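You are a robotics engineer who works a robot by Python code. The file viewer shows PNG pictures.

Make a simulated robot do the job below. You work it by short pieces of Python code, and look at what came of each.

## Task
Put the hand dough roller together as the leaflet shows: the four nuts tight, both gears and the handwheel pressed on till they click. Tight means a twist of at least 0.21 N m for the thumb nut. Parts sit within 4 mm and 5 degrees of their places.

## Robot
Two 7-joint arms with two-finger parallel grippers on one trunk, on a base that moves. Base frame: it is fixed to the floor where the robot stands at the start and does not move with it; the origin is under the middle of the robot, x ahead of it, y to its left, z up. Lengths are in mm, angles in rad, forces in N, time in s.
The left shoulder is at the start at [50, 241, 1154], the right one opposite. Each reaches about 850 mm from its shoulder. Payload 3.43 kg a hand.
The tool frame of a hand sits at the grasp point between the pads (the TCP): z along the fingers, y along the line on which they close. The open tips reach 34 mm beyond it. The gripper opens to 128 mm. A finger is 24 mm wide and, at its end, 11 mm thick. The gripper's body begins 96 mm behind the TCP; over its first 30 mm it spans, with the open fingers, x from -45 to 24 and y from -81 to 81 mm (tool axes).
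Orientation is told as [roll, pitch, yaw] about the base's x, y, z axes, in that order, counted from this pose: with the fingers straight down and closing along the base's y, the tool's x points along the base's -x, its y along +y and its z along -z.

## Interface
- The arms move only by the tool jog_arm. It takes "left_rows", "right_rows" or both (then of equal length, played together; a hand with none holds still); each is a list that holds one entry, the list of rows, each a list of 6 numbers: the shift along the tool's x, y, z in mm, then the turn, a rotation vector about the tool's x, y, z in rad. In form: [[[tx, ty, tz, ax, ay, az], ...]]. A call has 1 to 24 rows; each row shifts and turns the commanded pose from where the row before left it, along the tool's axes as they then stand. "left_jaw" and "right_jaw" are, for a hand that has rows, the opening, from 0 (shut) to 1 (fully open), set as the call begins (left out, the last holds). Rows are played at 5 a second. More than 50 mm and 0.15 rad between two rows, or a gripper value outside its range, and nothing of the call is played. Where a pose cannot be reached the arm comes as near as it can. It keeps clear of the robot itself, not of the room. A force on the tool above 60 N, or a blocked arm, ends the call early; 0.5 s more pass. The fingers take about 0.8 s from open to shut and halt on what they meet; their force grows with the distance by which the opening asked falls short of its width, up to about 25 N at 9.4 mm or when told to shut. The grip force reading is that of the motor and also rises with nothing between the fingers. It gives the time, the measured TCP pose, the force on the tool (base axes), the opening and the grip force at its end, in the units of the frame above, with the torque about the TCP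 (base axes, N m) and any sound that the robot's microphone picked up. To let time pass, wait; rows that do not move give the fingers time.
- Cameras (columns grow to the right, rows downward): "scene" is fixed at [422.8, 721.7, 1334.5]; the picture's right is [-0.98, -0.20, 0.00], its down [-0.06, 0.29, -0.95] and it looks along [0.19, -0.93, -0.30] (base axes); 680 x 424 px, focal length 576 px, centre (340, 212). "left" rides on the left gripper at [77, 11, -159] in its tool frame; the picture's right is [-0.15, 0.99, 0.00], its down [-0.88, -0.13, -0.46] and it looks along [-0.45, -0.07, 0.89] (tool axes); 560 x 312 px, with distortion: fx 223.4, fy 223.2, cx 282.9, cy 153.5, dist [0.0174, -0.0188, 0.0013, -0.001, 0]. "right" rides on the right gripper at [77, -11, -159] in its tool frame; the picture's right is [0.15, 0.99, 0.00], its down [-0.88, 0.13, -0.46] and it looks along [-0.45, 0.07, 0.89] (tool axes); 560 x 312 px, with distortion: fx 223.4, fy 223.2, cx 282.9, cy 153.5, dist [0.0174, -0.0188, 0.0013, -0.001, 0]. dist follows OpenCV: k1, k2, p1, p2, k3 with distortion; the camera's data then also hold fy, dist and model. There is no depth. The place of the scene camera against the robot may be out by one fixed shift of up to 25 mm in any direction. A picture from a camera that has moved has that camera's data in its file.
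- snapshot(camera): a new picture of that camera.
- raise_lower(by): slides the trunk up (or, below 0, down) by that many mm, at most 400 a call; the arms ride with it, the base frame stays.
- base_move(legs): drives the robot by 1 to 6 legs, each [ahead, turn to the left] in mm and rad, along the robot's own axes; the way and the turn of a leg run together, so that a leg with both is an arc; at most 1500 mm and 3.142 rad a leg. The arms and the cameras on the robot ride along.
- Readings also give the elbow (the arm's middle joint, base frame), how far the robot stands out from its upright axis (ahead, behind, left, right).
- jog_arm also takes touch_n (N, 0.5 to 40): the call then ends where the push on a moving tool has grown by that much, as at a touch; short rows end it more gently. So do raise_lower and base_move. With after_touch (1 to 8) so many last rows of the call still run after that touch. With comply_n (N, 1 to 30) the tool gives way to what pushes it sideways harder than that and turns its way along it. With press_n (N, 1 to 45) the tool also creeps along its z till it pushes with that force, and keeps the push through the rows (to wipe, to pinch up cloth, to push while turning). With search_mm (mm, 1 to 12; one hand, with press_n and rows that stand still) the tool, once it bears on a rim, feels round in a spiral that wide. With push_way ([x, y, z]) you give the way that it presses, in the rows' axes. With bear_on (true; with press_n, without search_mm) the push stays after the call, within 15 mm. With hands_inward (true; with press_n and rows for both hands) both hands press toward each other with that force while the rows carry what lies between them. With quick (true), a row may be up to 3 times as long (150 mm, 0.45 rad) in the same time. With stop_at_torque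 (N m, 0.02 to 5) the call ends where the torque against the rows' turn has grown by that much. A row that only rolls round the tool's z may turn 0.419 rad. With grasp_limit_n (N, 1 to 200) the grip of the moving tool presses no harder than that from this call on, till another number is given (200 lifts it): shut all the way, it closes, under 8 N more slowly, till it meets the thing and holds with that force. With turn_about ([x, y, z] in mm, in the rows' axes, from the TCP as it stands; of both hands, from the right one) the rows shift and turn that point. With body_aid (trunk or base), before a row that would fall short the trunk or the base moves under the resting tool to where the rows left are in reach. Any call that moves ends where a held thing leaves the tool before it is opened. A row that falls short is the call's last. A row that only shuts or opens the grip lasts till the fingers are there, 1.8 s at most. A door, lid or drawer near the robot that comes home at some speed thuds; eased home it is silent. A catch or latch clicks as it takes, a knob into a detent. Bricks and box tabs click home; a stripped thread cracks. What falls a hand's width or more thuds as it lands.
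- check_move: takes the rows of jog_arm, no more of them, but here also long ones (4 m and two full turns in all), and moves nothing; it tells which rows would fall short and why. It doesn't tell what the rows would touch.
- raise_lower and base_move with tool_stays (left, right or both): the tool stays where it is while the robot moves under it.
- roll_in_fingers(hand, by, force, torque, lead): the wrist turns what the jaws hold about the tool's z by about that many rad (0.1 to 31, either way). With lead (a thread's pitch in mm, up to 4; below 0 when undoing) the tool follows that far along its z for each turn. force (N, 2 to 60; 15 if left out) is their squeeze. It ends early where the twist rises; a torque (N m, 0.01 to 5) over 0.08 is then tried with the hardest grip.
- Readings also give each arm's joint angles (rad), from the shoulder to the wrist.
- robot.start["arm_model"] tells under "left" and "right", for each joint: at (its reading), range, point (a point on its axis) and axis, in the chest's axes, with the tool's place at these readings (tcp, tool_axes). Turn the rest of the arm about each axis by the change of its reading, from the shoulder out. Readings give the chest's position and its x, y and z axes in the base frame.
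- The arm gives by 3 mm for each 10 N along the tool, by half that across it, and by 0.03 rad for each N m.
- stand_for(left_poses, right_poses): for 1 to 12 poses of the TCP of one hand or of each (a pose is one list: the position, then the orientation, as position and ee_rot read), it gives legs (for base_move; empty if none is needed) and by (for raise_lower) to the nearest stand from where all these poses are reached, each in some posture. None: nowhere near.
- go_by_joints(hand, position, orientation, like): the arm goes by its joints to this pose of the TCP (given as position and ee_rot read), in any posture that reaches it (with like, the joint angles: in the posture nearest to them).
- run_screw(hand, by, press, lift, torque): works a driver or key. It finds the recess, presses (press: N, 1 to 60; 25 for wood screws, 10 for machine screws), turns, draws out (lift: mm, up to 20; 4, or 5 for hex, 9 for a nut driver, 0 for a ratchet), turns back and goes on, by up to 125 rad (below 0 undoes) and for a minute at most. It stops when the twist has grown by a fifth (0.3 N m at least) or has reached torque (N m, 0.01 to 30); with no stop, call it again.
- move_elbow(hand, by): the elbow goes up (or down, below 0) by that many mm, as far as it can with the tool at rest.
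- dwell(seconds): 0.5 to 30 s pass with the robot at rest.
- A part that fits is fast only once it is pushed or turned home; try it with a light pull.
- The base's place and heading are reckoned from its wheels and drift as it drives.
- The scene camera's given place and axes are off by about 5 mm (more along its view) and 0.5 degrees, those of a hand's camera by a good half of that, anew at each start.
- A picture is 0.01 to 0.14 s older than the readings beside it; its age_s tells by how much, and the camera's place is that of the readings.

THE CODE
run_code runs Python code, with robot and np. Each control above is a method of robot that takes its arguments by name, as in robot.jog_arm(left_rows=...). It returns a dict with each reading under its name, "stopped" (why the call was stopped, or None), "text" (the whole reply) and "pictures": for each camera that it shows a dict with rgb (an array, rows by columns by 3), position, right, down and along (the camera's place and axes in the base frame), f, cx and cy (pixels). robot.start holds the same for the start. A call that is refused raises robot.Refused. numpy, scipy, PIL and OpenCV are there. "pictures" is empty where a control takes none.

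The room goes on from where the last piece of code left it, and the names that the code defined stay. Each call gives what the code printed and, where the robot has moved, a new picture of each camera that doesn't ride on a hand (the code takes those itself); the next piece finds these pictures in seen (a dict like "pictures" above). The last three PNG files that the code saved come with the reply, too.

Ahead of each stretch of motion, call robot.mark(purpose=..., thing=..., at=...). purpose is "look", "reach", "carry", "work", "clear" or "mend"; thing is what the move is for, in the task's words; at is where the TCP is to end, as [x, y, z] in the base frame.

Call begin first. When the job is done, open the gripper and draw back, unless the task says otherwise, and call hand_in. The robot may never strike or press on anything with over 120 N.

Request:
begin()

```text
The code runs in /workdir/runs/start0.
clock: 0.0
left_position: [303.7, -27.6, 1184.9]
left_ee_rot: [-0.004, 0.001, 0.001]
left_contact_force: [0.0, 0.1, 0.0]
left_moment: [0.0, 0.0, -0.02]
left_width: 128.1
left_grip_force: 0.1
left_joint angles: [2.171, 0.127, -1.328, 1.592, -0.946, 1.827, -1.515]
left_elbow: [303.3, 260.2, 1333.5]
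right_position: [303.7, -319.2, 1186.5]
right_ee_rot: [-0.002, 0.002, 0.002]
right_contact_force: [0.2, 0.3, -0.1]
right_moment: [-0.05, 0.01, 0.03]
right_width: 127.8
right_grip_force: 0.1
right_joint angles: [0.009, 2.197, 0.588, 1.941, -0.754, 1.785, -2.485]
right_elbow: [64.6, -485.6, 1346.8]
trunk travel left (down, up): [-325.0, 76.0]
robot x, y, heading: [0.9, 1.8, -0.001]
stands out: [370.0, 280.0, 318.0, 560.0]
chest position: [-0.4, 0.6, 1153.4]
chest axes: [[1.0, 0.0, 0.0], [0.0, 1.0, 0.0], [0.0, 0.0, 1.0]]
at 0 s; pictures: scene
```

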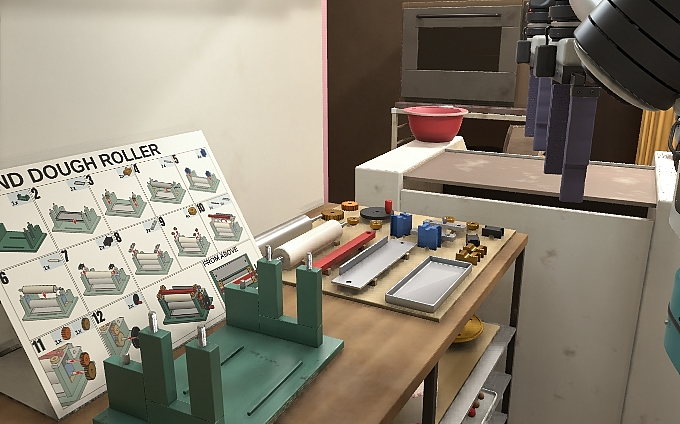

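```python
from PIL import Image
import cv2, json
print(robot.start.keys())
print(robot.start['arm_model'])
def save(p,name,scale=1,crop=None):
    im=p['rgb'] if isinstance(p,dict) else p
    if crop: im=im[crop[1]:crop[3],crop[0]:crop[2]]
    im=cv2.resize(im,None,fx=scale,fy=scale,interpolation=cv2.INTER_CUBIC)
    Image.fromarray(im).save(name)
s=robot.snapshot(camera='scene'); print(s.keys())
S0=s['pictures']['scene']
print({k:v for k,v in S0.items() if k!='rgb'})
L=robot.snapshot(camera='left')['pictures']['left']; R=robot.snapshot(camera='right')['pictures']['right']
print({k:v for k,v in L.items() if k!='rgb'})
save(S0,'s.png',4,(0,120,290,424)); save(L,'l.png',2); save(R,'r.png',2)
```

```text
dict_keys(['stopped', 'text', 'clock', 'left_position', 'left_ee_rot', 'left_contact_force', 'left_moment', 'left_width', 'left_grip_force', 'left_joint angles', 'left_elbow', 'right_position', 'right_ee_rot', 'right_contact_force', 'right_moment', 'right_width', 'right_grip_force', 'right_joint angles', 'right_elbow', 'trunk travel left (down, up)', 'robot x, y, heading', 'stands out', 'chest position', 'chest axes', 'pictures', 'arm_model'])
{'left': {'at': [2.17032, 0.12671, -1.32767, 1.59174, -0.94667, 1.82823, -1.51564], 'range': [[-1.15192, 2.96706], [-0.40143, 2.56563], [-2.56563, 2.56563], [0.03491, 2.51327], [-2.86234, 2.86234], [-2.00713, 2.00713], [-3.00197, 3.00197]], 'point': [[50.0, 176.7, 0.0], [50.0, 241.1, 0.0], [126.2, 252.9, 52.1], [303.2, 261.1, 178.9], [314.6, 170.5, 214.8], [304.0, -26.4, 267.0], [304.1, -26.5, 212.0]], 'axis': [[0.0, -1.0, 0.0], [-0.5643, 0.0, 0.8256], [-0.8189, -0.1264, -0.5598], [0.5728, -0.2387, -0.7841], [0.0517, 0.9653, -0.2561], [0.9986, -0.0534, 0.0005], [-0.0004, 0.0016, 1.0]], 'slides': [False, False, False, False, False, False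, False], 'tcp': [304.1, -26.8, 31.0], 'tool_axes': [[-1.0, -0.0018, -0.0004], [-0.0018, 1.0, -0.0016], [0.0004, -0.0016, -1.0]]}, 'right': {'at': [0.00908, 2.19807, 0.58783, 1.94011, -0.75398, 1.786, -2.48535], 'range': [[-1.15192, 2.96706], [-0.40143, 2.56563], [-2.56563, 2.56563], [0.03491, 2.51327], [-2.86234, 2.86234], [-2.00713, 2.00713], [-3.00197, 3.00197]], 'point': [[50.0, -176.8, 0.0], [50.0, -241.2, 0.0], [49.5, -316.4, 54.6], [64.9, -485.6, 191.1], [145.1, -441.2, 225.8], [303.1, -319.7, 269.5], [303.1, -319.7, 214.5]], 'axis': [[0.0, -1.0, 0.0], [-1.0, 0.0, -0.009], [-0.0053, -0.8097, 0.5869], [-0.5606, 0.4884, 0.6688], [0.7742, 0.5957, 0.2139], [-0.6099, 0.7925, 0.0], [0.0002, 0.0002, -1.0]], 'slides': [False, False, False, False, False, False, False], 'tcp': [303.1, -319.6, 33.5], 'tool_axes': [[-1.0, 0.0003, -0.0002], [0.0003, 1.0, 0.0002], [0.0002, 0.0002, -1.0]]}}
dict_keys(['stopped', 'text', 'taken', 'pictures'])
{'position': array([ 422.8,  721.7, 1334.5]), 'right': array([-0.9798, -0.1999,  0.    ]), 'down': array([-0.0598,  0.2933, -0.9542]), 'along': array([ 0.1907, -0.9349, -0.2993]), 'f': 576.2, 'cx': 340.0, 'cy': 212.0, 'age_s': 0.039}
{'position': array([ 226.6,  -15.9, 1342. ]), 'right': array([ 0.1456,  0.9893, -0.0012]), 'down': array([ 0.8807, -0.1291,  0.4559]), 'along': array([ 0.4508, -0.0675, -0.89  ]), 'f': 223.4, 'cx': 282.9, 'cy': 153.5, 'fy': 223.2, 'dist': array([ 0.0174, -0.0188,  0.0013, -0.001 ,  0.    ]), 'model': 'radial', 'age_s': 0.049}
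at 0 s; pictures: s.png, l.png, r.png
```

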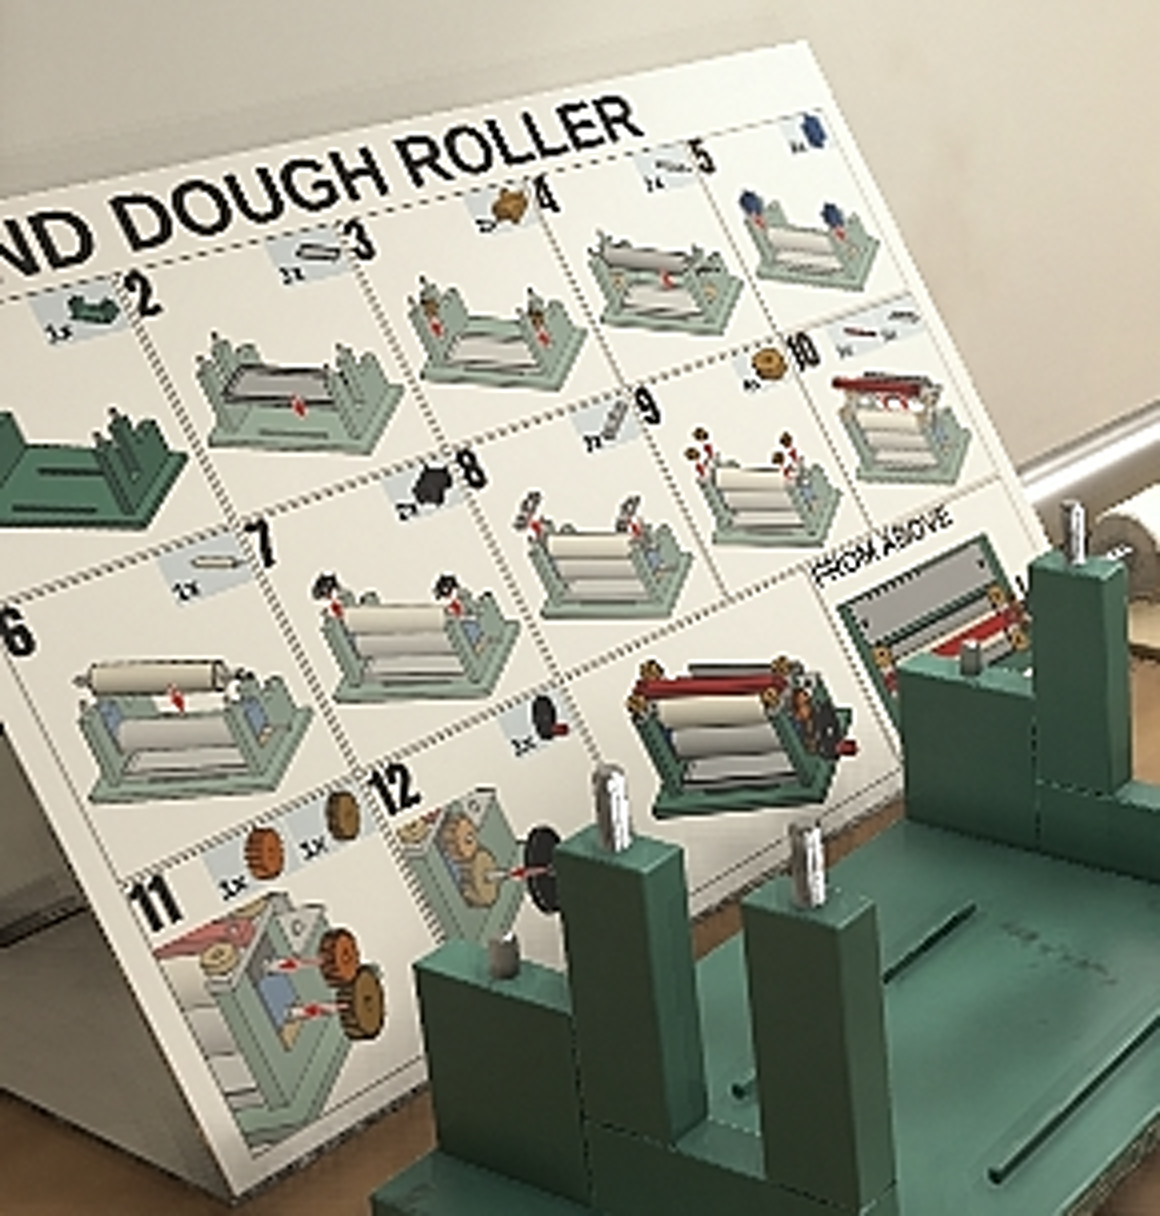

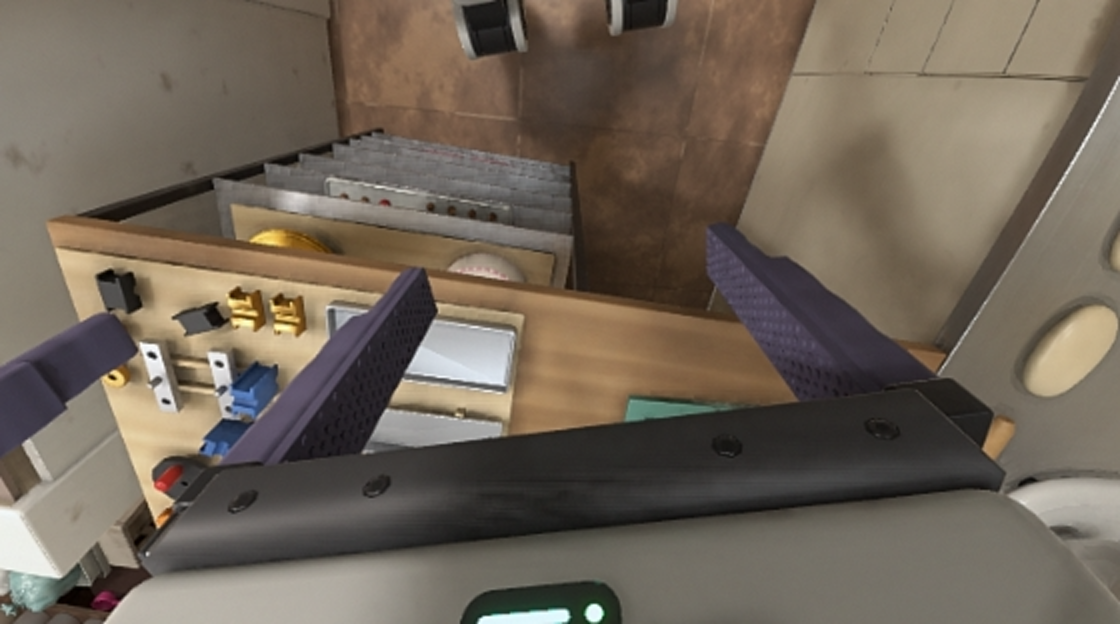

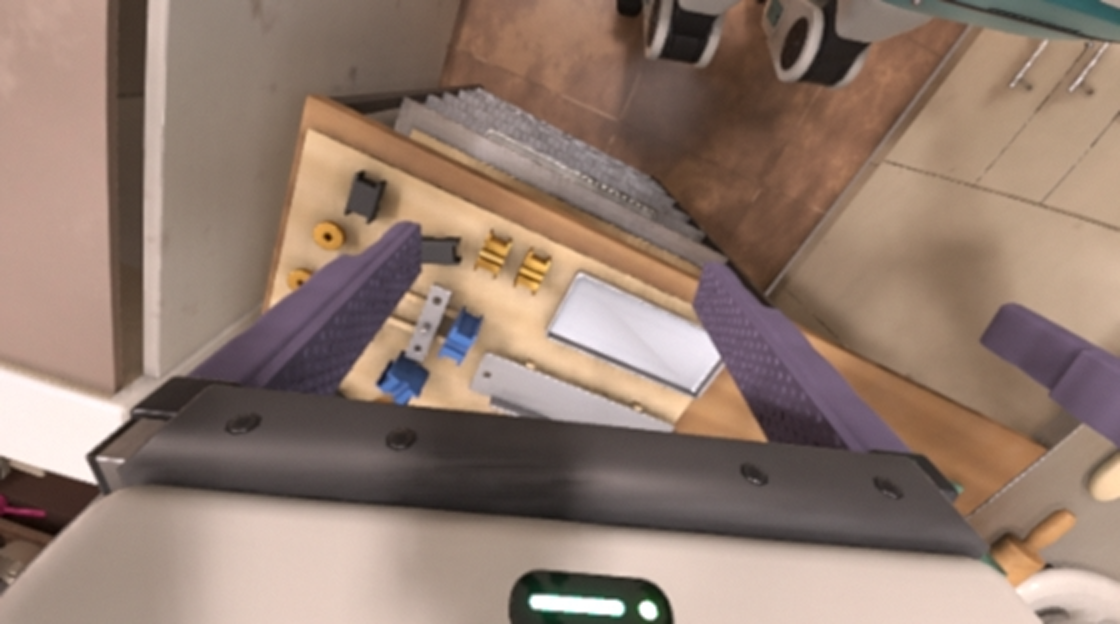

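```python
def snap(cam,n=1):
    ps=[robot.snapshot(camera=cam)['pictures'][cam] for i in range(n)]
    p=dict(ps[-1]); p['rgb']=np.mean([q['rgb'].astype(float) for q in ps],0).round().astype(np.uint8)
    return p
S0=snap('scene',8); L0=snap('left',6); R0=snap('right',6)
save(S0,'s.png',5,(230,180,540,340)); save(S0,'s2.png',4,(80,230,370,424)); save(S0,'s3.png',8,(130,230,280,340))
```

```text
at 0 s; pictures: s.png, s2.png, s3.png
```

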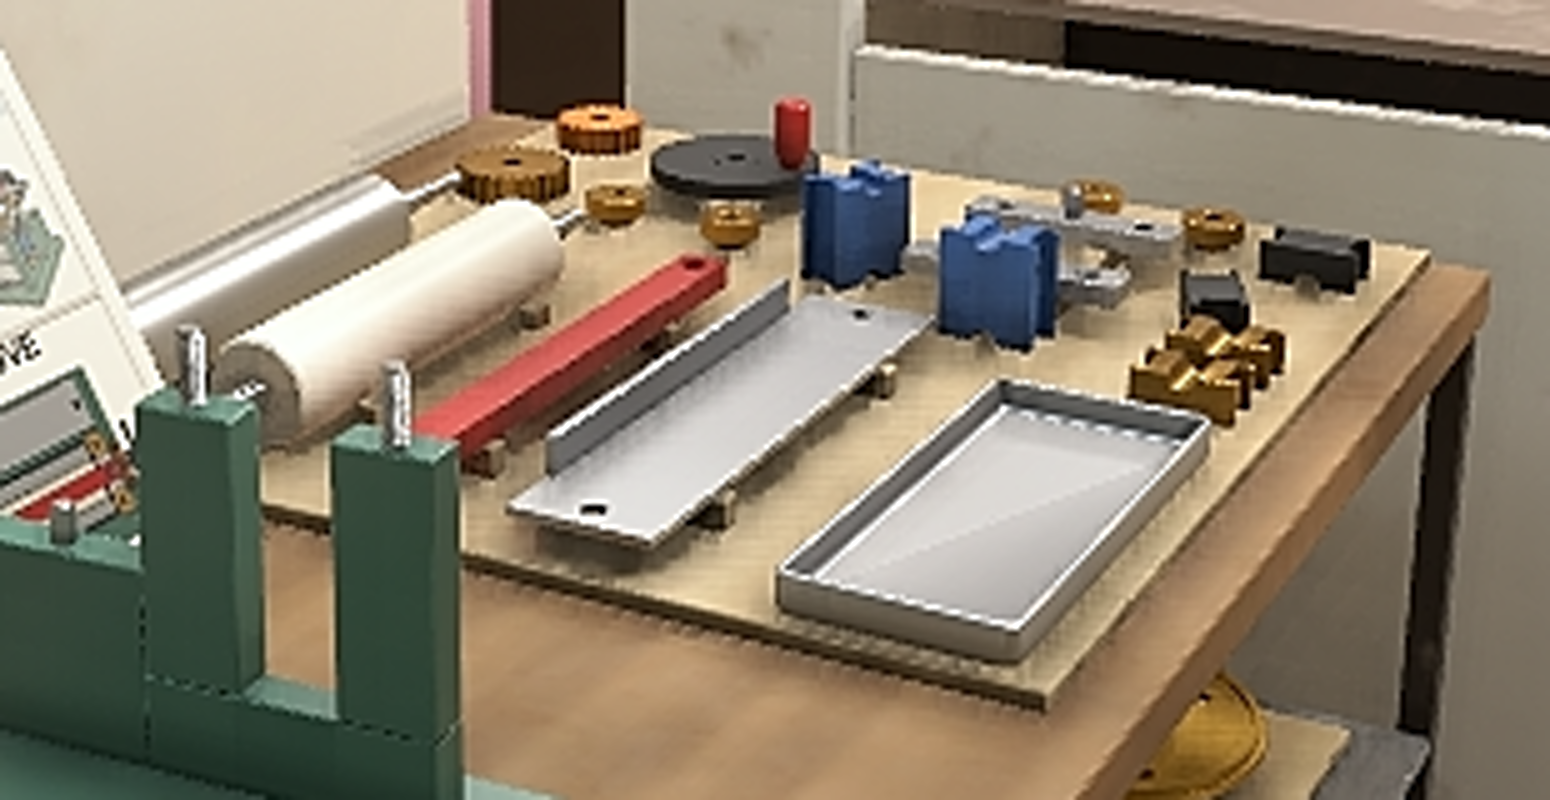

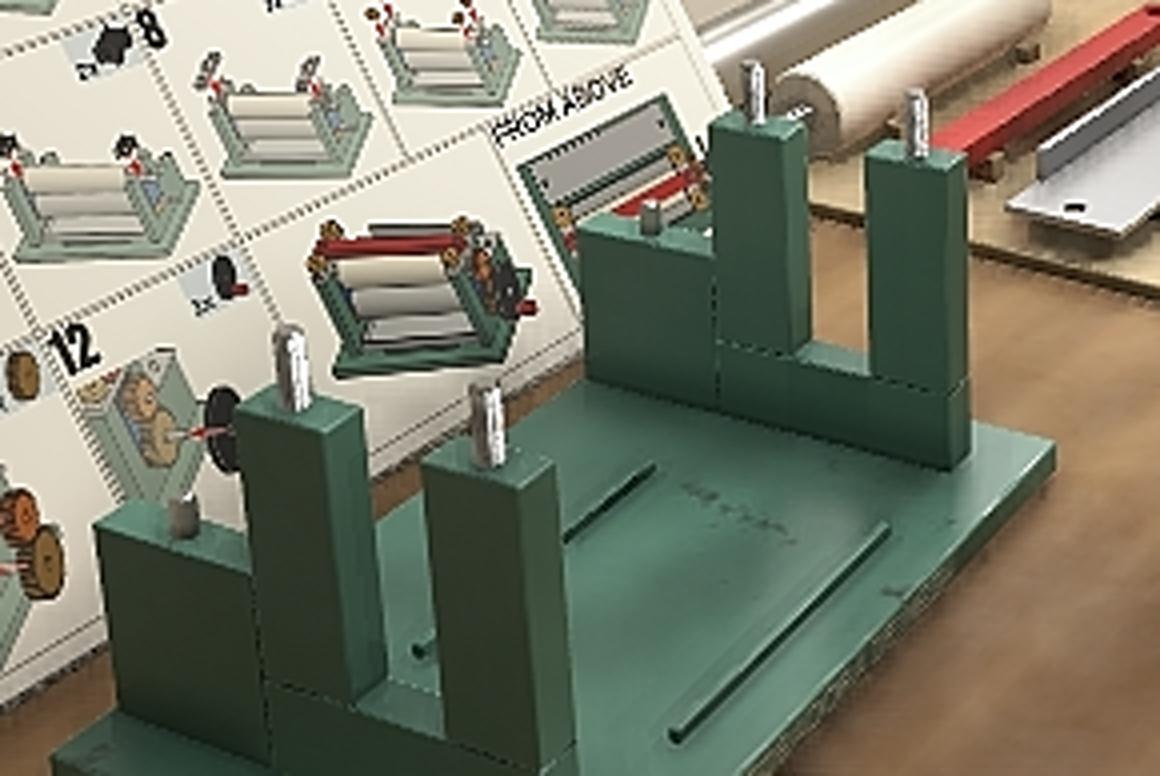

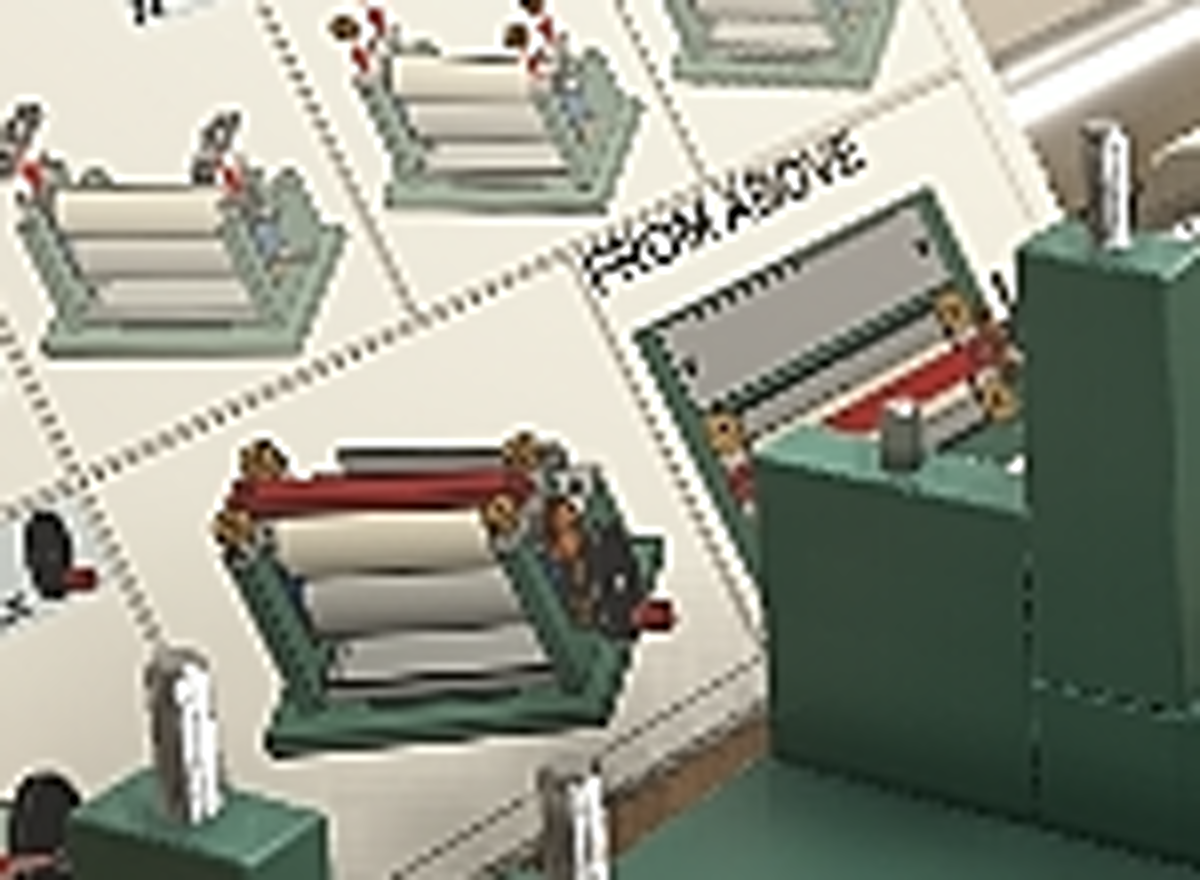

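```python
from scipy.spatial.transform import Rotation as Rot
from scipy.optimize import least_squares
from PIL import ImageDraw
np.set_printoptions(precision=2,suppress=True,linewidth=160)
def camR(p): return np.array([p['right'],p['down'],p['along']],float)
def Kd(p):
    K=np.array([[p['f'],0,p['cx']],[0,p.get('fy',p['f']),p['cy']],[0,0,1.]])
    d=np.array(p.get('dist',np.zeros(5)),float); return K,d
def proj(p,X):
    X=np.atleast_2d(np.array(X,float)); Xc=(X-p['position'])@camR(p).T
    K,d=Kd(p); x=Xc[:,0]/Xc[:,2]; y=Xc[:,1]/Xc[:,2]; r2=x*x+y*y
    k=1+d[0]*r2+d[1]*r2*r2
    xd=x*k+2*d[2]*x*y+d[3]*(r2+2*x*x); yd=y*k+d[2]*(r2+2*y*y)+2*d[3]*x*y
    return np.c_[K[0,0]*xd+K[0,2],K[1,1]*yd+K[1,2]]
def ray(p,uv):
    K,d=Kd(p); n=cv2.undistortPoints(np.array(uv,float).reshape(-1,1,2),K,d).reshape(-1,2)
    v=np.c_[n,np.ones(len(n))]@camR(p); v/=np.linalg.norm(v,axis=1)[:,None]
    return v[0] if len(v)==1 else v
def onz(p,uv,z):
    v=np.atleast_2d(ray(p,uv)); t=(z-p['position'][2])/v[:,2]; X=p['position']+v*t[:,None]
    return X[0] if len(X)==1 else X
def tri(obs):
    A=np.zeros((3,3)); b=np.zeros(3)
    for p,uv in obs:
        v=ray(p,uv); M=np.eye(3)-np.outer(v,v); A+=M; b+=M@p['position']
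    X=np.linalg.solve(A,b)
    return X,[ (proj(p,X)[0]-uv).round(1) for p,uv in obs]
def view(p,name,crop=None,scale=4,step=10,pts=None,lines=None,gam=1.0):
    im=p['rgb']; H,W=im.shape[:2]
    if crop is None: crop=(0,0,W,H)
    x0,y0,x1,y1=[int(c) for c in crop]; x0=max(x0,0); y0=max(y0,0); x1=min(x1,W); y1=min(y1,H)
    a=cv2.resize(im[y0:y1,x0:x1],None,fx=scale,fy=scale,interpolation=cv2.INTER_CUBIC)
    if gam!=1: a=(255*(a/255.)**gam).astype(np.uint8)
    I=Image.fromarray(a); D=ImageDraw.Draw(I,'RGBA')
    f=lambda u,v:((u-x0+0.5)*scale-0.5,(v-y0+0.5)*scale-0.5)
    if step:
        for u in range(-(-x0//step)*step,x1,step):
            X=f(u,0)[0]; D.line([(X,0),(X,8)],fill=(255,0,255,255)); D.text((X+2,8),str(u),fill=(255,0,255,255))
            for v in range(-(-y0//step)*step,y1,step):
                Y=f(0,v)[1]; D.line([(X-2,Y),(X+2,Y)],fill=(255,0,255,170)); D.line([(X,Y-2),(X,Y+2)],fill=(255,0,255,170))
        for v in range(-(-y0//step)*step,y1,step):
            Y=f(0,v)[1]; D.line([(0,Y),(8,Y)],fill=(255,0,255,255)); D.text((10,Y-5),str(v),fill=(255,0,255,255))
    if lines is not None:
        for ln in lines:
            ln=np.array(ln,float)
            q=np.vstack([np.linspace(ln[i],ln[i+1],6) for i in range(len(ln)-1)])
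            uv=proj(p,q); D.line([f(*x) for x in uv],fill=(255,255,0,200),width=1)
    if pts is not None:
        for u,v in proj(p,pts):
            X,Y=f(u,v); D.line([(X-5,Y),(X+5,Y)],fill=(0,255,255,255)); D.line([(X,Y-5),(X,Y+5)],fill=(0,255,255,255))
    I.save(name)
view(R0,'r.png',(125,40,385,225),5); view(L0,'l.png',(10,100,280,280),5); view(S0,'s.png',(240,190,535,330),5)
```

```text
at 0 s; pictures: r.png, l.png, s.png
```

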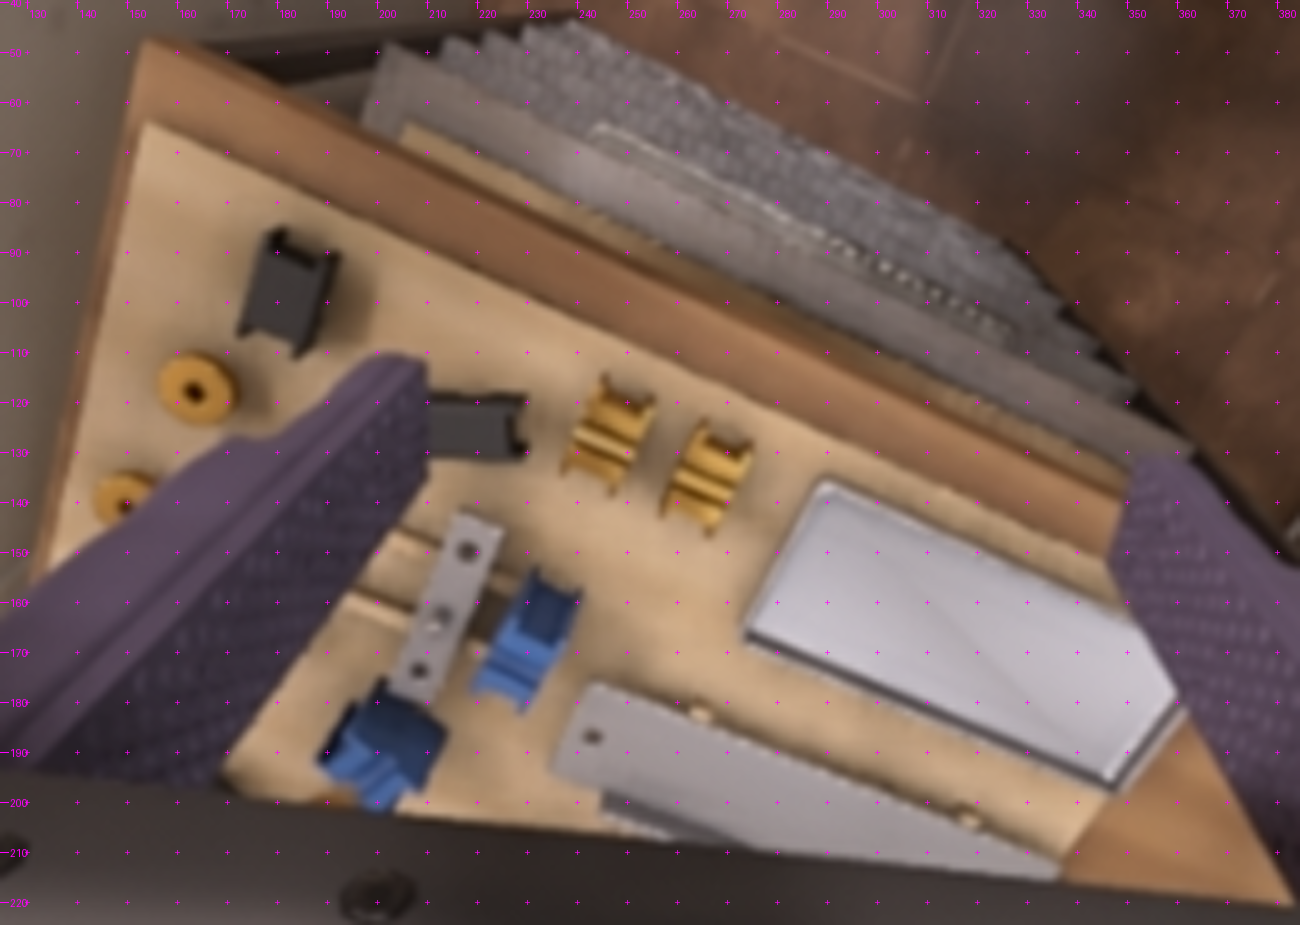

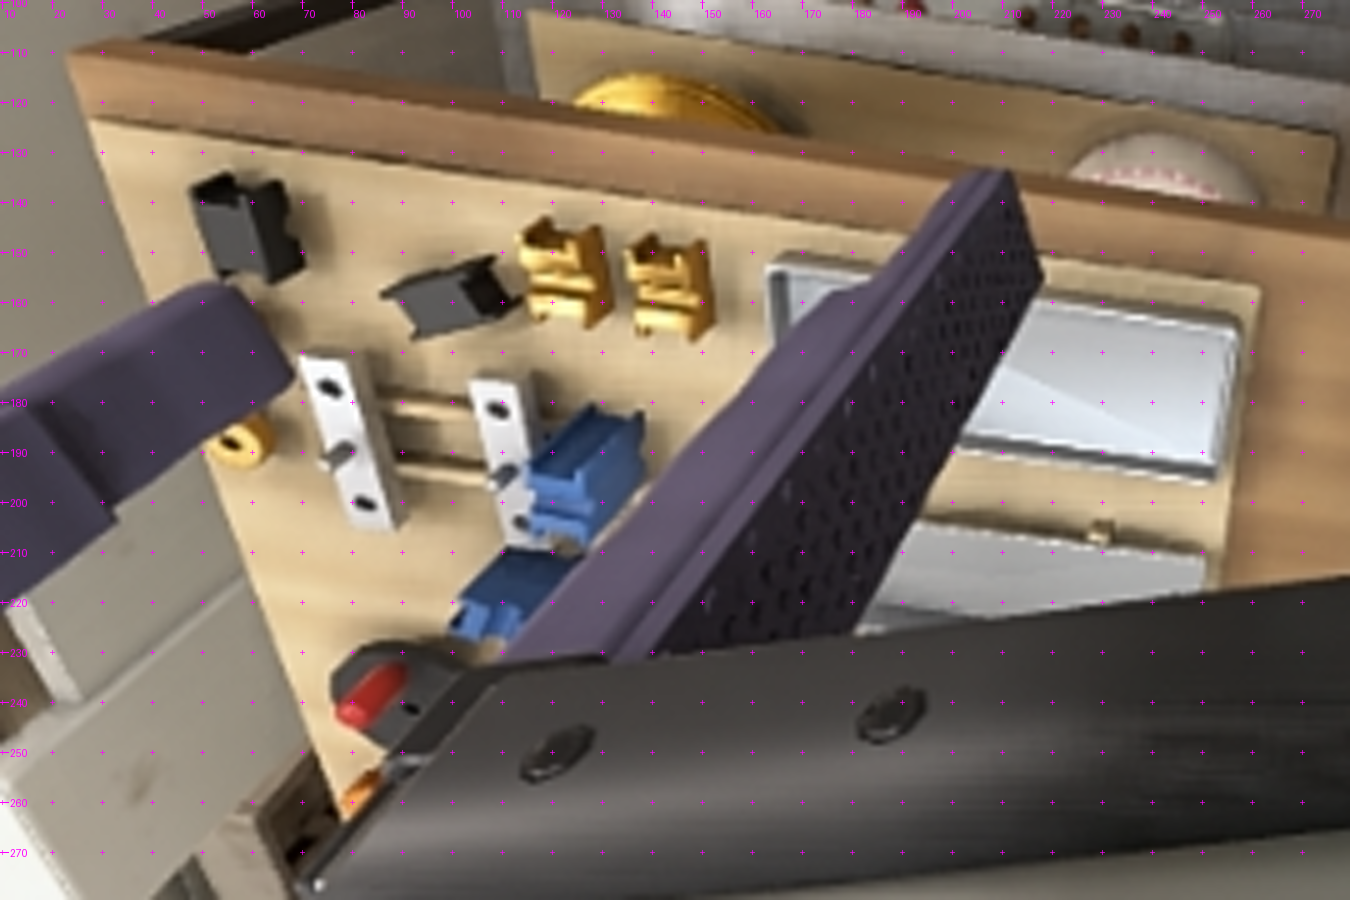

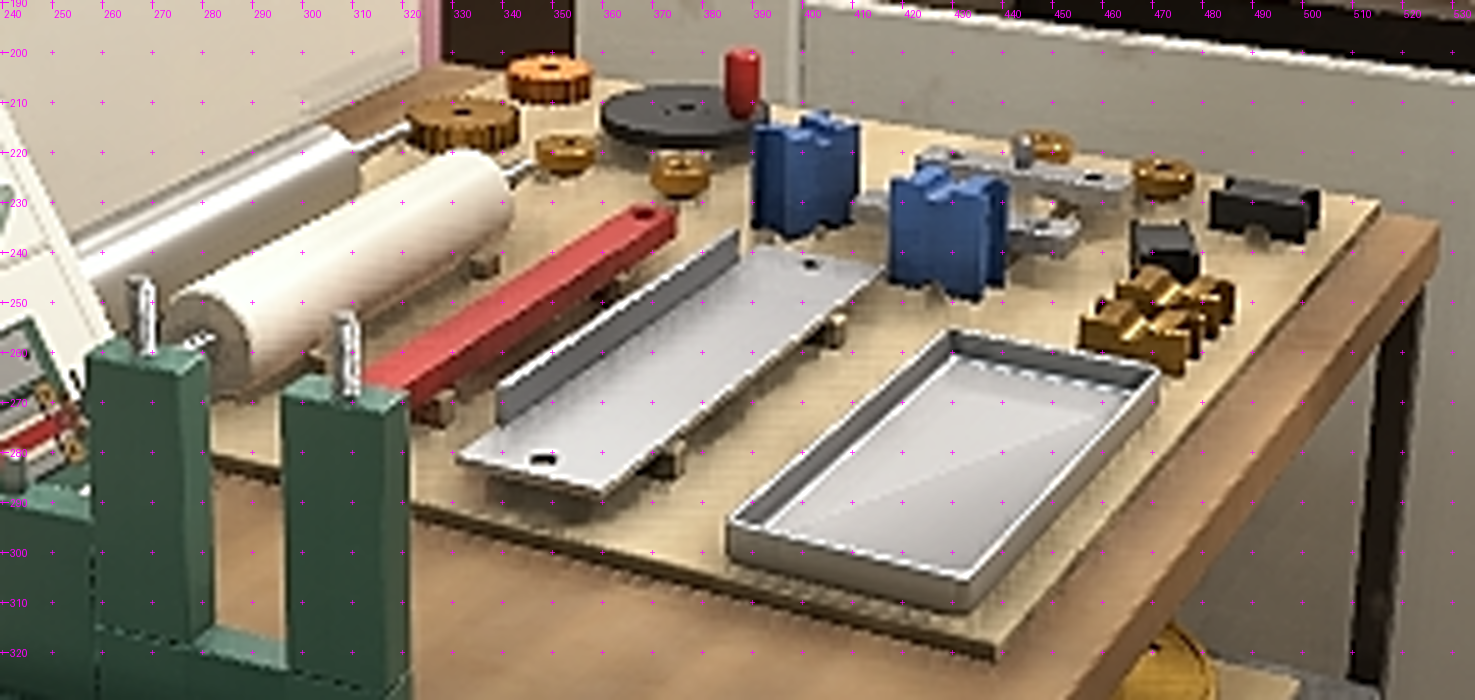

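```python
obs={'A':dict(S=(515.5,229.7),R=(153.7,64),L=(27.5,122.7)),
'B':dict(S=(527.5,234.5),R=(153,47),L=(23.5,109.5)),
'C':dict(S=(384.7,293),R=(348,197),L=(252.5,195.7)),
'D':dict(S=(433.7,305.7),L=(257.5,163.5)),
'E':dict(S=(471.5,263),R=(289.5,135.5),L=(163,151)),
'F':dict(S=(429.5,255.5),R=(273.5,166)),
'G':dict(S=(401.5,242.3),R=(243,186.8)),
'H':dict(S=(438.5,319),L=(261.5,157)),
'I':dict(R=(218,149.7),L=(109,181.5)),
'I2':dict(R=(208.3,173.5),L=(113.7,204)),
'J':dict(S=(376.5,211),L=(91.5,241)),
'K':dict(R=(149.5,140.7),L=(55.5,188),S=(448,217)),
'K2':dict(R=(163.3,118),S=(472.5,222.7))}
C=dict(S=S0,R=R0,L=L0)
for k,o in obs.items():
    print(k,*tri([(C[c],np.array(u)) for c,u in o.items()]), tri([(C[c],np.array(o[c])) for c in 'RL']) if 'R' in o and 'L' in o else '')
view(S0,'s.png',(90,235,355,424),5)
```

```text
A [ 292.2  -549.29  914.36] [array([-4.7, -1.6]), array([ 1.6, -2.7]), array([-1.6, -2.7])] (array([ 298.33, -555.08,  909.8 ]), [array([-0. ,  0.2]), array([-0.1, -0.2])])
B [ 265.78 -553.31  903.28] [array([-5.1, -1.6]), array([ 1.6, -2.4]), array([-1.8, -3.3])] (array([ 271.81, -558.7 ,  899.13]), [array([0. , 0.8]), array([-0.3, -0.6])])
C [ 525.86 -131.36  930.05] [array([-2. , -1.4]), array([0.4, 0.7]), array([-0.4, -2.4])] (array([ 528.78, -131.51,  929.38]), [array([-0.1,  1.5]), array([-0.2, -1.5])])
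D [ 445.96 -102.33  930.11] [array([-2.3, -1.9]), array([ 0.2, -2.1])] 
E [ 389.03 -289.56  930.31] [array([-3.6, -1.5]), array([ 1.1, -1.2]), array([-1., -2.])] (array([ 393.92, -291.11,  927.44]), [array([-0.1,  0.4]), array([-0.1, -0.4])])
F [ 463.22 -313.57  929.24] [array([-1.6, -1.1]), array([ 0.5, -1.6])] 
G [ 523.58 -374.03  930.99] [array([-2. , -1.8]), array([ 0.7, -2.3])] 
H [438.75 -93.66 913.38] [array([-3.2, -2.5]), array([ 0.3, -2.8])] 
I [ 444.65 -431.84  933.42] [array([-0.1,  0.6]), array([-0.1, -0.6])] (array([ 444.65, -431.84,  933.42]), [array([-0.1,  0.6]), array([-0.1, -0.6])])
I2 [ 504.87 -451.46  933.92] [array([-0.1,  0.4]), array([-0. , -0.4])] (array([ 504.87, -451.46,  933.92]), [array([-0.1,  0.4]), array([-0. , -0.4])])
J [ 599.28 -554.81  938.33] [array([-1.3, -2. ]), array([ 0.9, -2.3])] 
K [ 439.79 -564.26  931.16] [array([ 2. , -1.6]), array([-1.6, -2.3]), array([-3.5, -2.1])] (array([ 448.57, -572.66,  924.56]), [array([-0.1,  0.5]), array([-0.1, -0.4])])
K2 [ 383.54 -534.28  930.1 ] [array([ 1.2, -3.8]), array([-3. , -1.8])]
at 0 s; pictures: s.png
```

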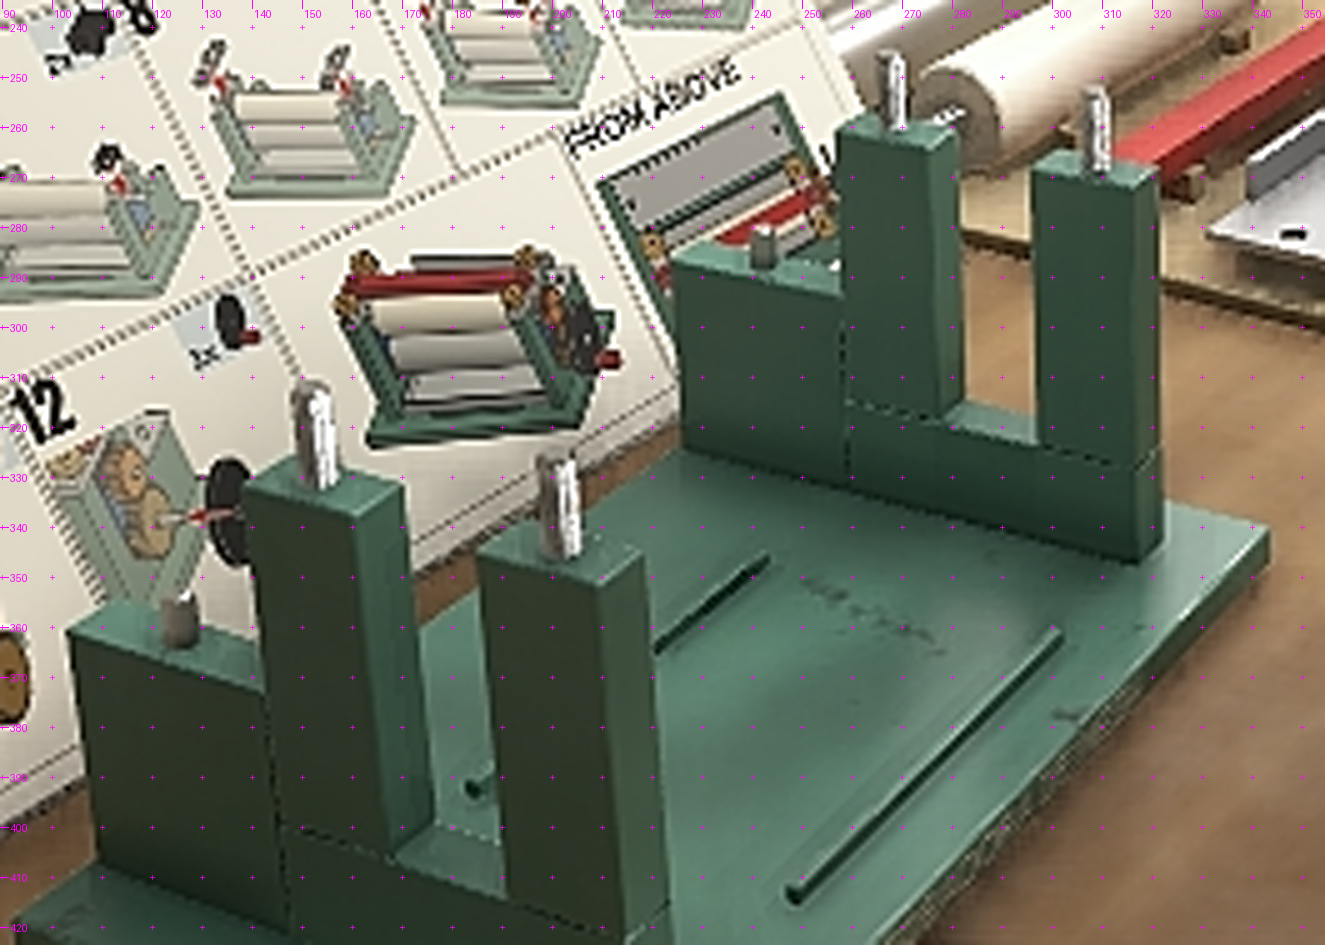

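```python
S1=dict(S0); S1['position']=S0['position']+np.array([-6,0,-4.])
for n,uv,z in [('base nr top',(343.5,340.3),915),('base nr bot',(343.5,347),903),('base fl top',(92.5,418),915),('wall R near in',(317.5,347.3),915),('wall R near out',(322.3,342),915),('wall R far in',(226,324.5),915),('wallL far out',(109,406.5),915),('rail n R',(301,362),915),('rail n L',(248.5,415),915),('rail f R',(243,347),915),('rail f L',(184.5,393.5),915),('leaf bl',(58,420),903)]:
    print(n,onz(S1,uv,z))
for z in (1010,1020,1030,1040):
    print(z,[onz(S1,uv,z) for uv in [(309.3,268),(269,260),(202.3,345.5),(153.7,331.5)]])
for z in (1010,1020,1030,1040):
    print(z,[onz(S1,uv,z) for uv in [(316.5,271.5)]])
save(S0,'s.png',2)
print(onz(L0,(313,199),915),onz(L0,(311,210),915),onz(L0,(365,201),915))
```

```text
base nr top [555.99  14.7  915.  ]
base nr bot [556.4   12.51 903.  ]
base fl top [799.69 238.9  915.  ]
wall R near in [587.43  40.35 915.  ]
wall R near out [584.19  25.2  915.  ]
wall R far in [735.85   4.6  915.  ]
wallL far out [793.47 216.36 915.  ]
rail n R [599.97  80.65 915.  ]
rail n L [629.45 198.74 915.  ]
rail f R [688.28  60.12 915.  ]
rail f L [718.99 175.5  915.  ]
leaf bl [847.55 236.14 903.  ]
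1010 [array([ 610.63,  -10.59, 1010.  ]), array([ 676.09,  -27.82, 1010.  ]), array([ 669.93,  217.17, 1010.  ]), array([ 735.94,  199.92, 1010.  ])]
1020 [array([ 604.58,   12.26, 1020.  ]), array([ 668.  ,   -4.43, 1020.  ]), array([ 662.03,  232.92, 1020.  ]), array([ 725.99,  216.2 , 1020.  ])]
1030 [array([ 598.53,   35.1 , 1030.  ]), array([ 659.91,   18.95, 1030.  ]), array([ 654.14,  248.66, 1030.  ]), array([ 716.03,  232.48, 1030.  ])]
1040 [array([ 592.49,   57.95, 1040.  ]), array([ 651.82,   42.34, 1040.  ]), array([ 646.24,  264.4 , 1040.  ]), array([ 706.07,  248.76, 1040.  ])]
1010 [array([ 597.65,   -0.5 , 1010.  ])]
1020 [array([ 592.01,   22.03, 1020.  ])]
1030 [array([ 586.36,   44.57, 1030.  ])]
1040 [array([ 580.72,   67.1 , 1040.  ])]
[574.49   5.21 915.  ] [607.64  -2.57 915.  ] [598.32 128.28 915.  ]
at 0 s; pictures: s.png
```

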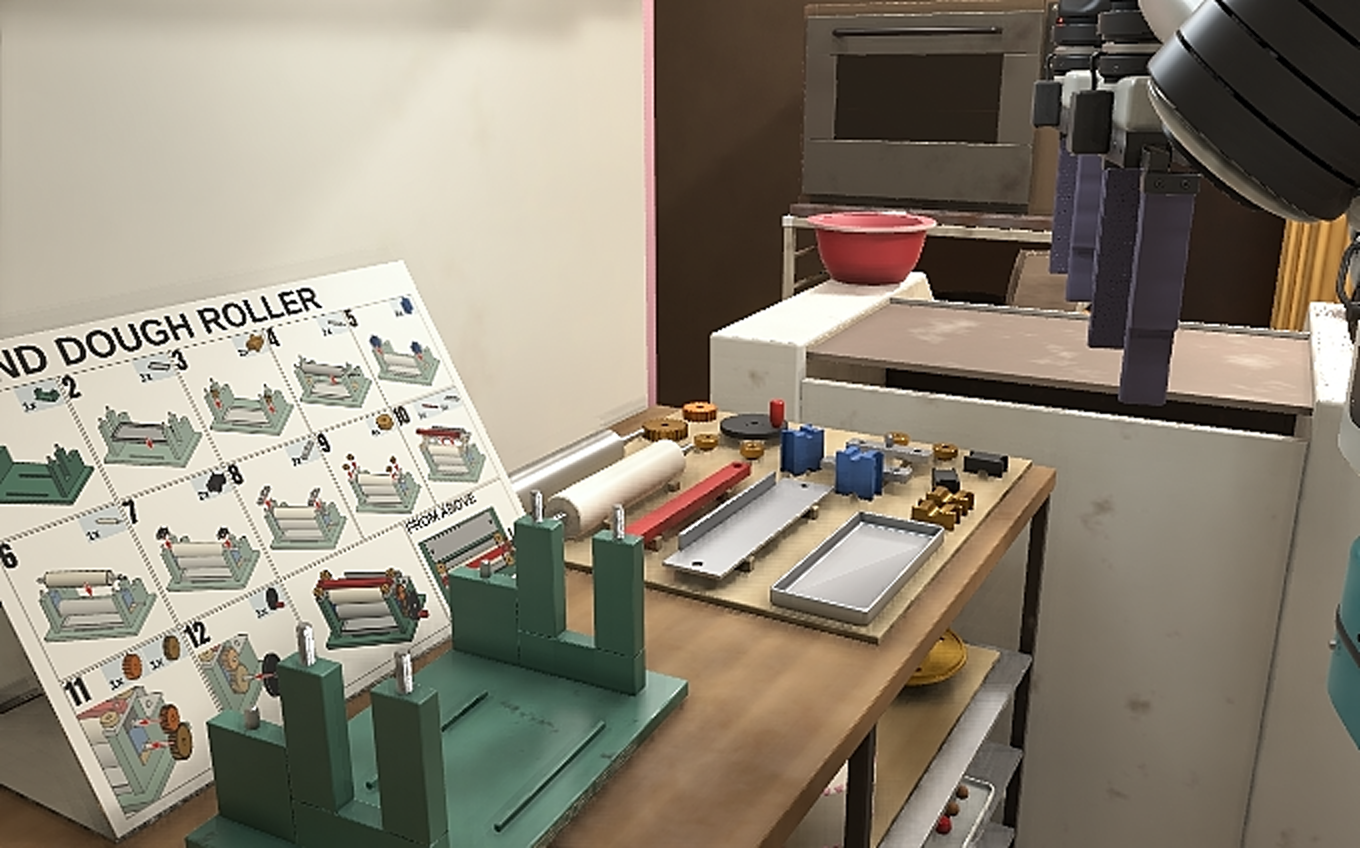

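```python
view(S0,'s.png',(0,120,270,424),4,step=20)
```

```text
at 0 s; pictures: s.png
```

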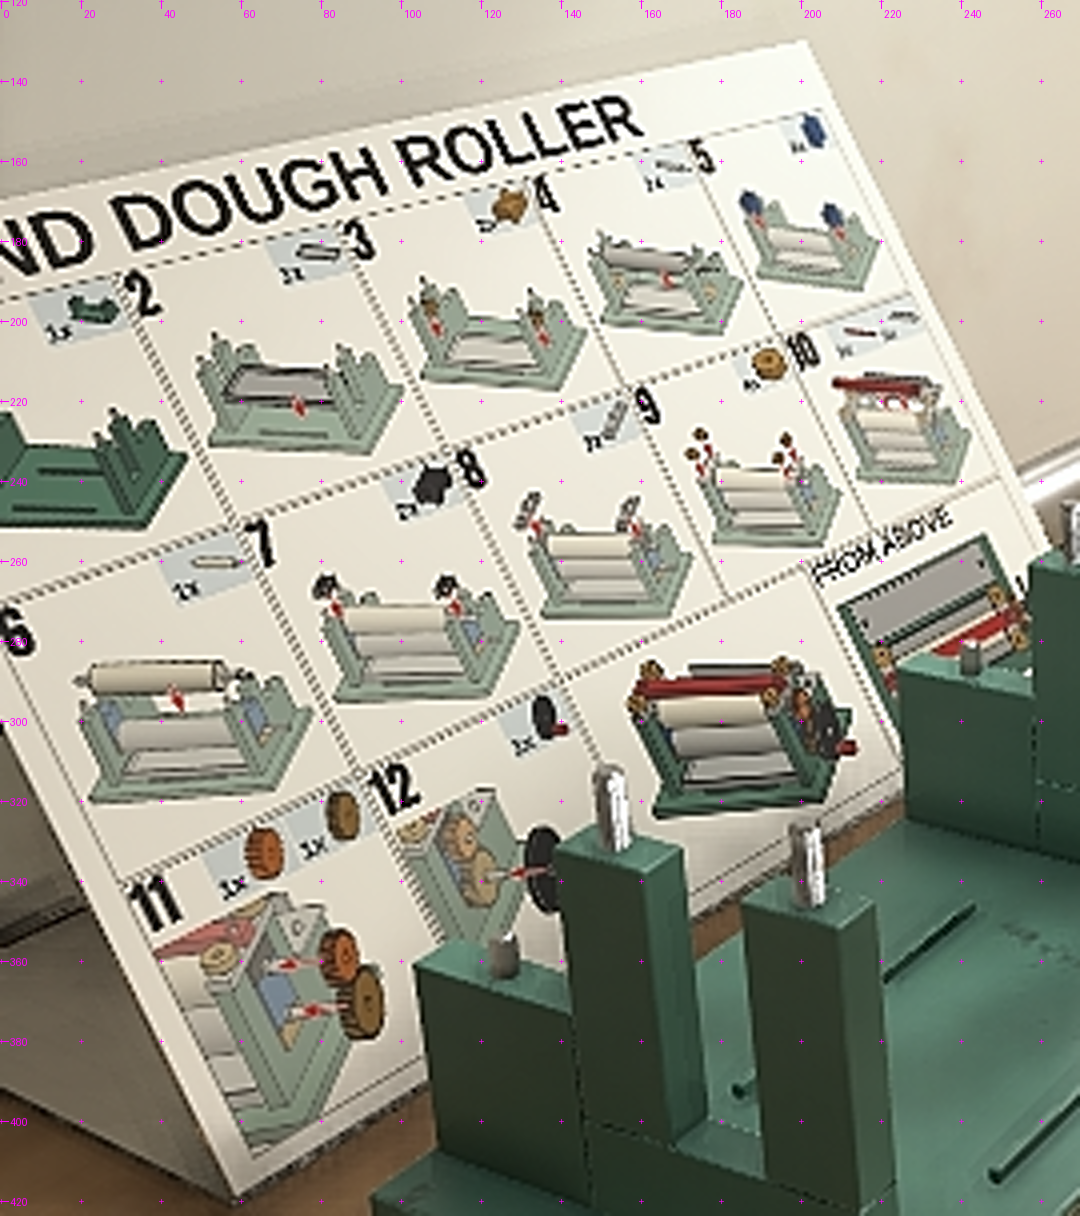

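```python
src=np.array([(30,187.5),(87.5,174.5),(134,163.5),(173,155),(205,147),(60,249.5),(113.5,232),(158,217),(195.5,204.5),(228.5,193),(31,340.5),(90.5,312.5),(140,290),(181.5,270.5),(218,253),(250,238.5),(63,408.5)],float)
dst=np.array([(1,0),(2,0),(3,0),(4,0),(5,0),(1,1),(2,1),(3,1),(4,1),(5,1),(0,2),(1,2),(2,2),(3,2),(4,2),(5,2),(0,3)],float)
Hm,_=cv2.findHomography(dst,src)
print(cv2.perspectiveTransform(dst[None],Hm)[0]-src)
def rect(x0,y0,x1,y1,s,name,asp=1.15):
    A=np.array([[1/s,0,x0],[0,1/(s*asp),y0],[0,0,1]])
    o=cv2.warpPerspective(S0['rgb'],Hm@A,(int((x1-x0)*s),int((y1-y0)*s*asp)),flags=cv2.INTER_LANCZOS4|cv2.WARP_INVERSE_MAP)
    Image.fromarray(o).save(name)
rect(-0.1,-0.1,5.1,3.1,300,'a.png'); rect(2,1,5.1,3.1,500,'b.png'); rect(0,1,2.2,3.1,550,'c.png')
```

```text
[[ 0.97 -0.45]
 [-1.23 -0.03]
 [-1.16  0.39]
 [-0.4  -0.15]
 [ 1.93  0.05]
 [ 0.84  0.58]
 [-0.12  0.18]
 [-0.35  0.09]
 [-0.04 -0.3 ]
 [-0.36  0.07]
 [-0.57 -0.02]
 [-0.04  0.08]
 [ 0.27 -0.57]
 [ 0.78 -0.59]
 [ 0.18  0.23]
 [-0.79  0.31]
 [ 0.07  0.15]]
at 0 s; pictures: a.png, b.png, c.png
```

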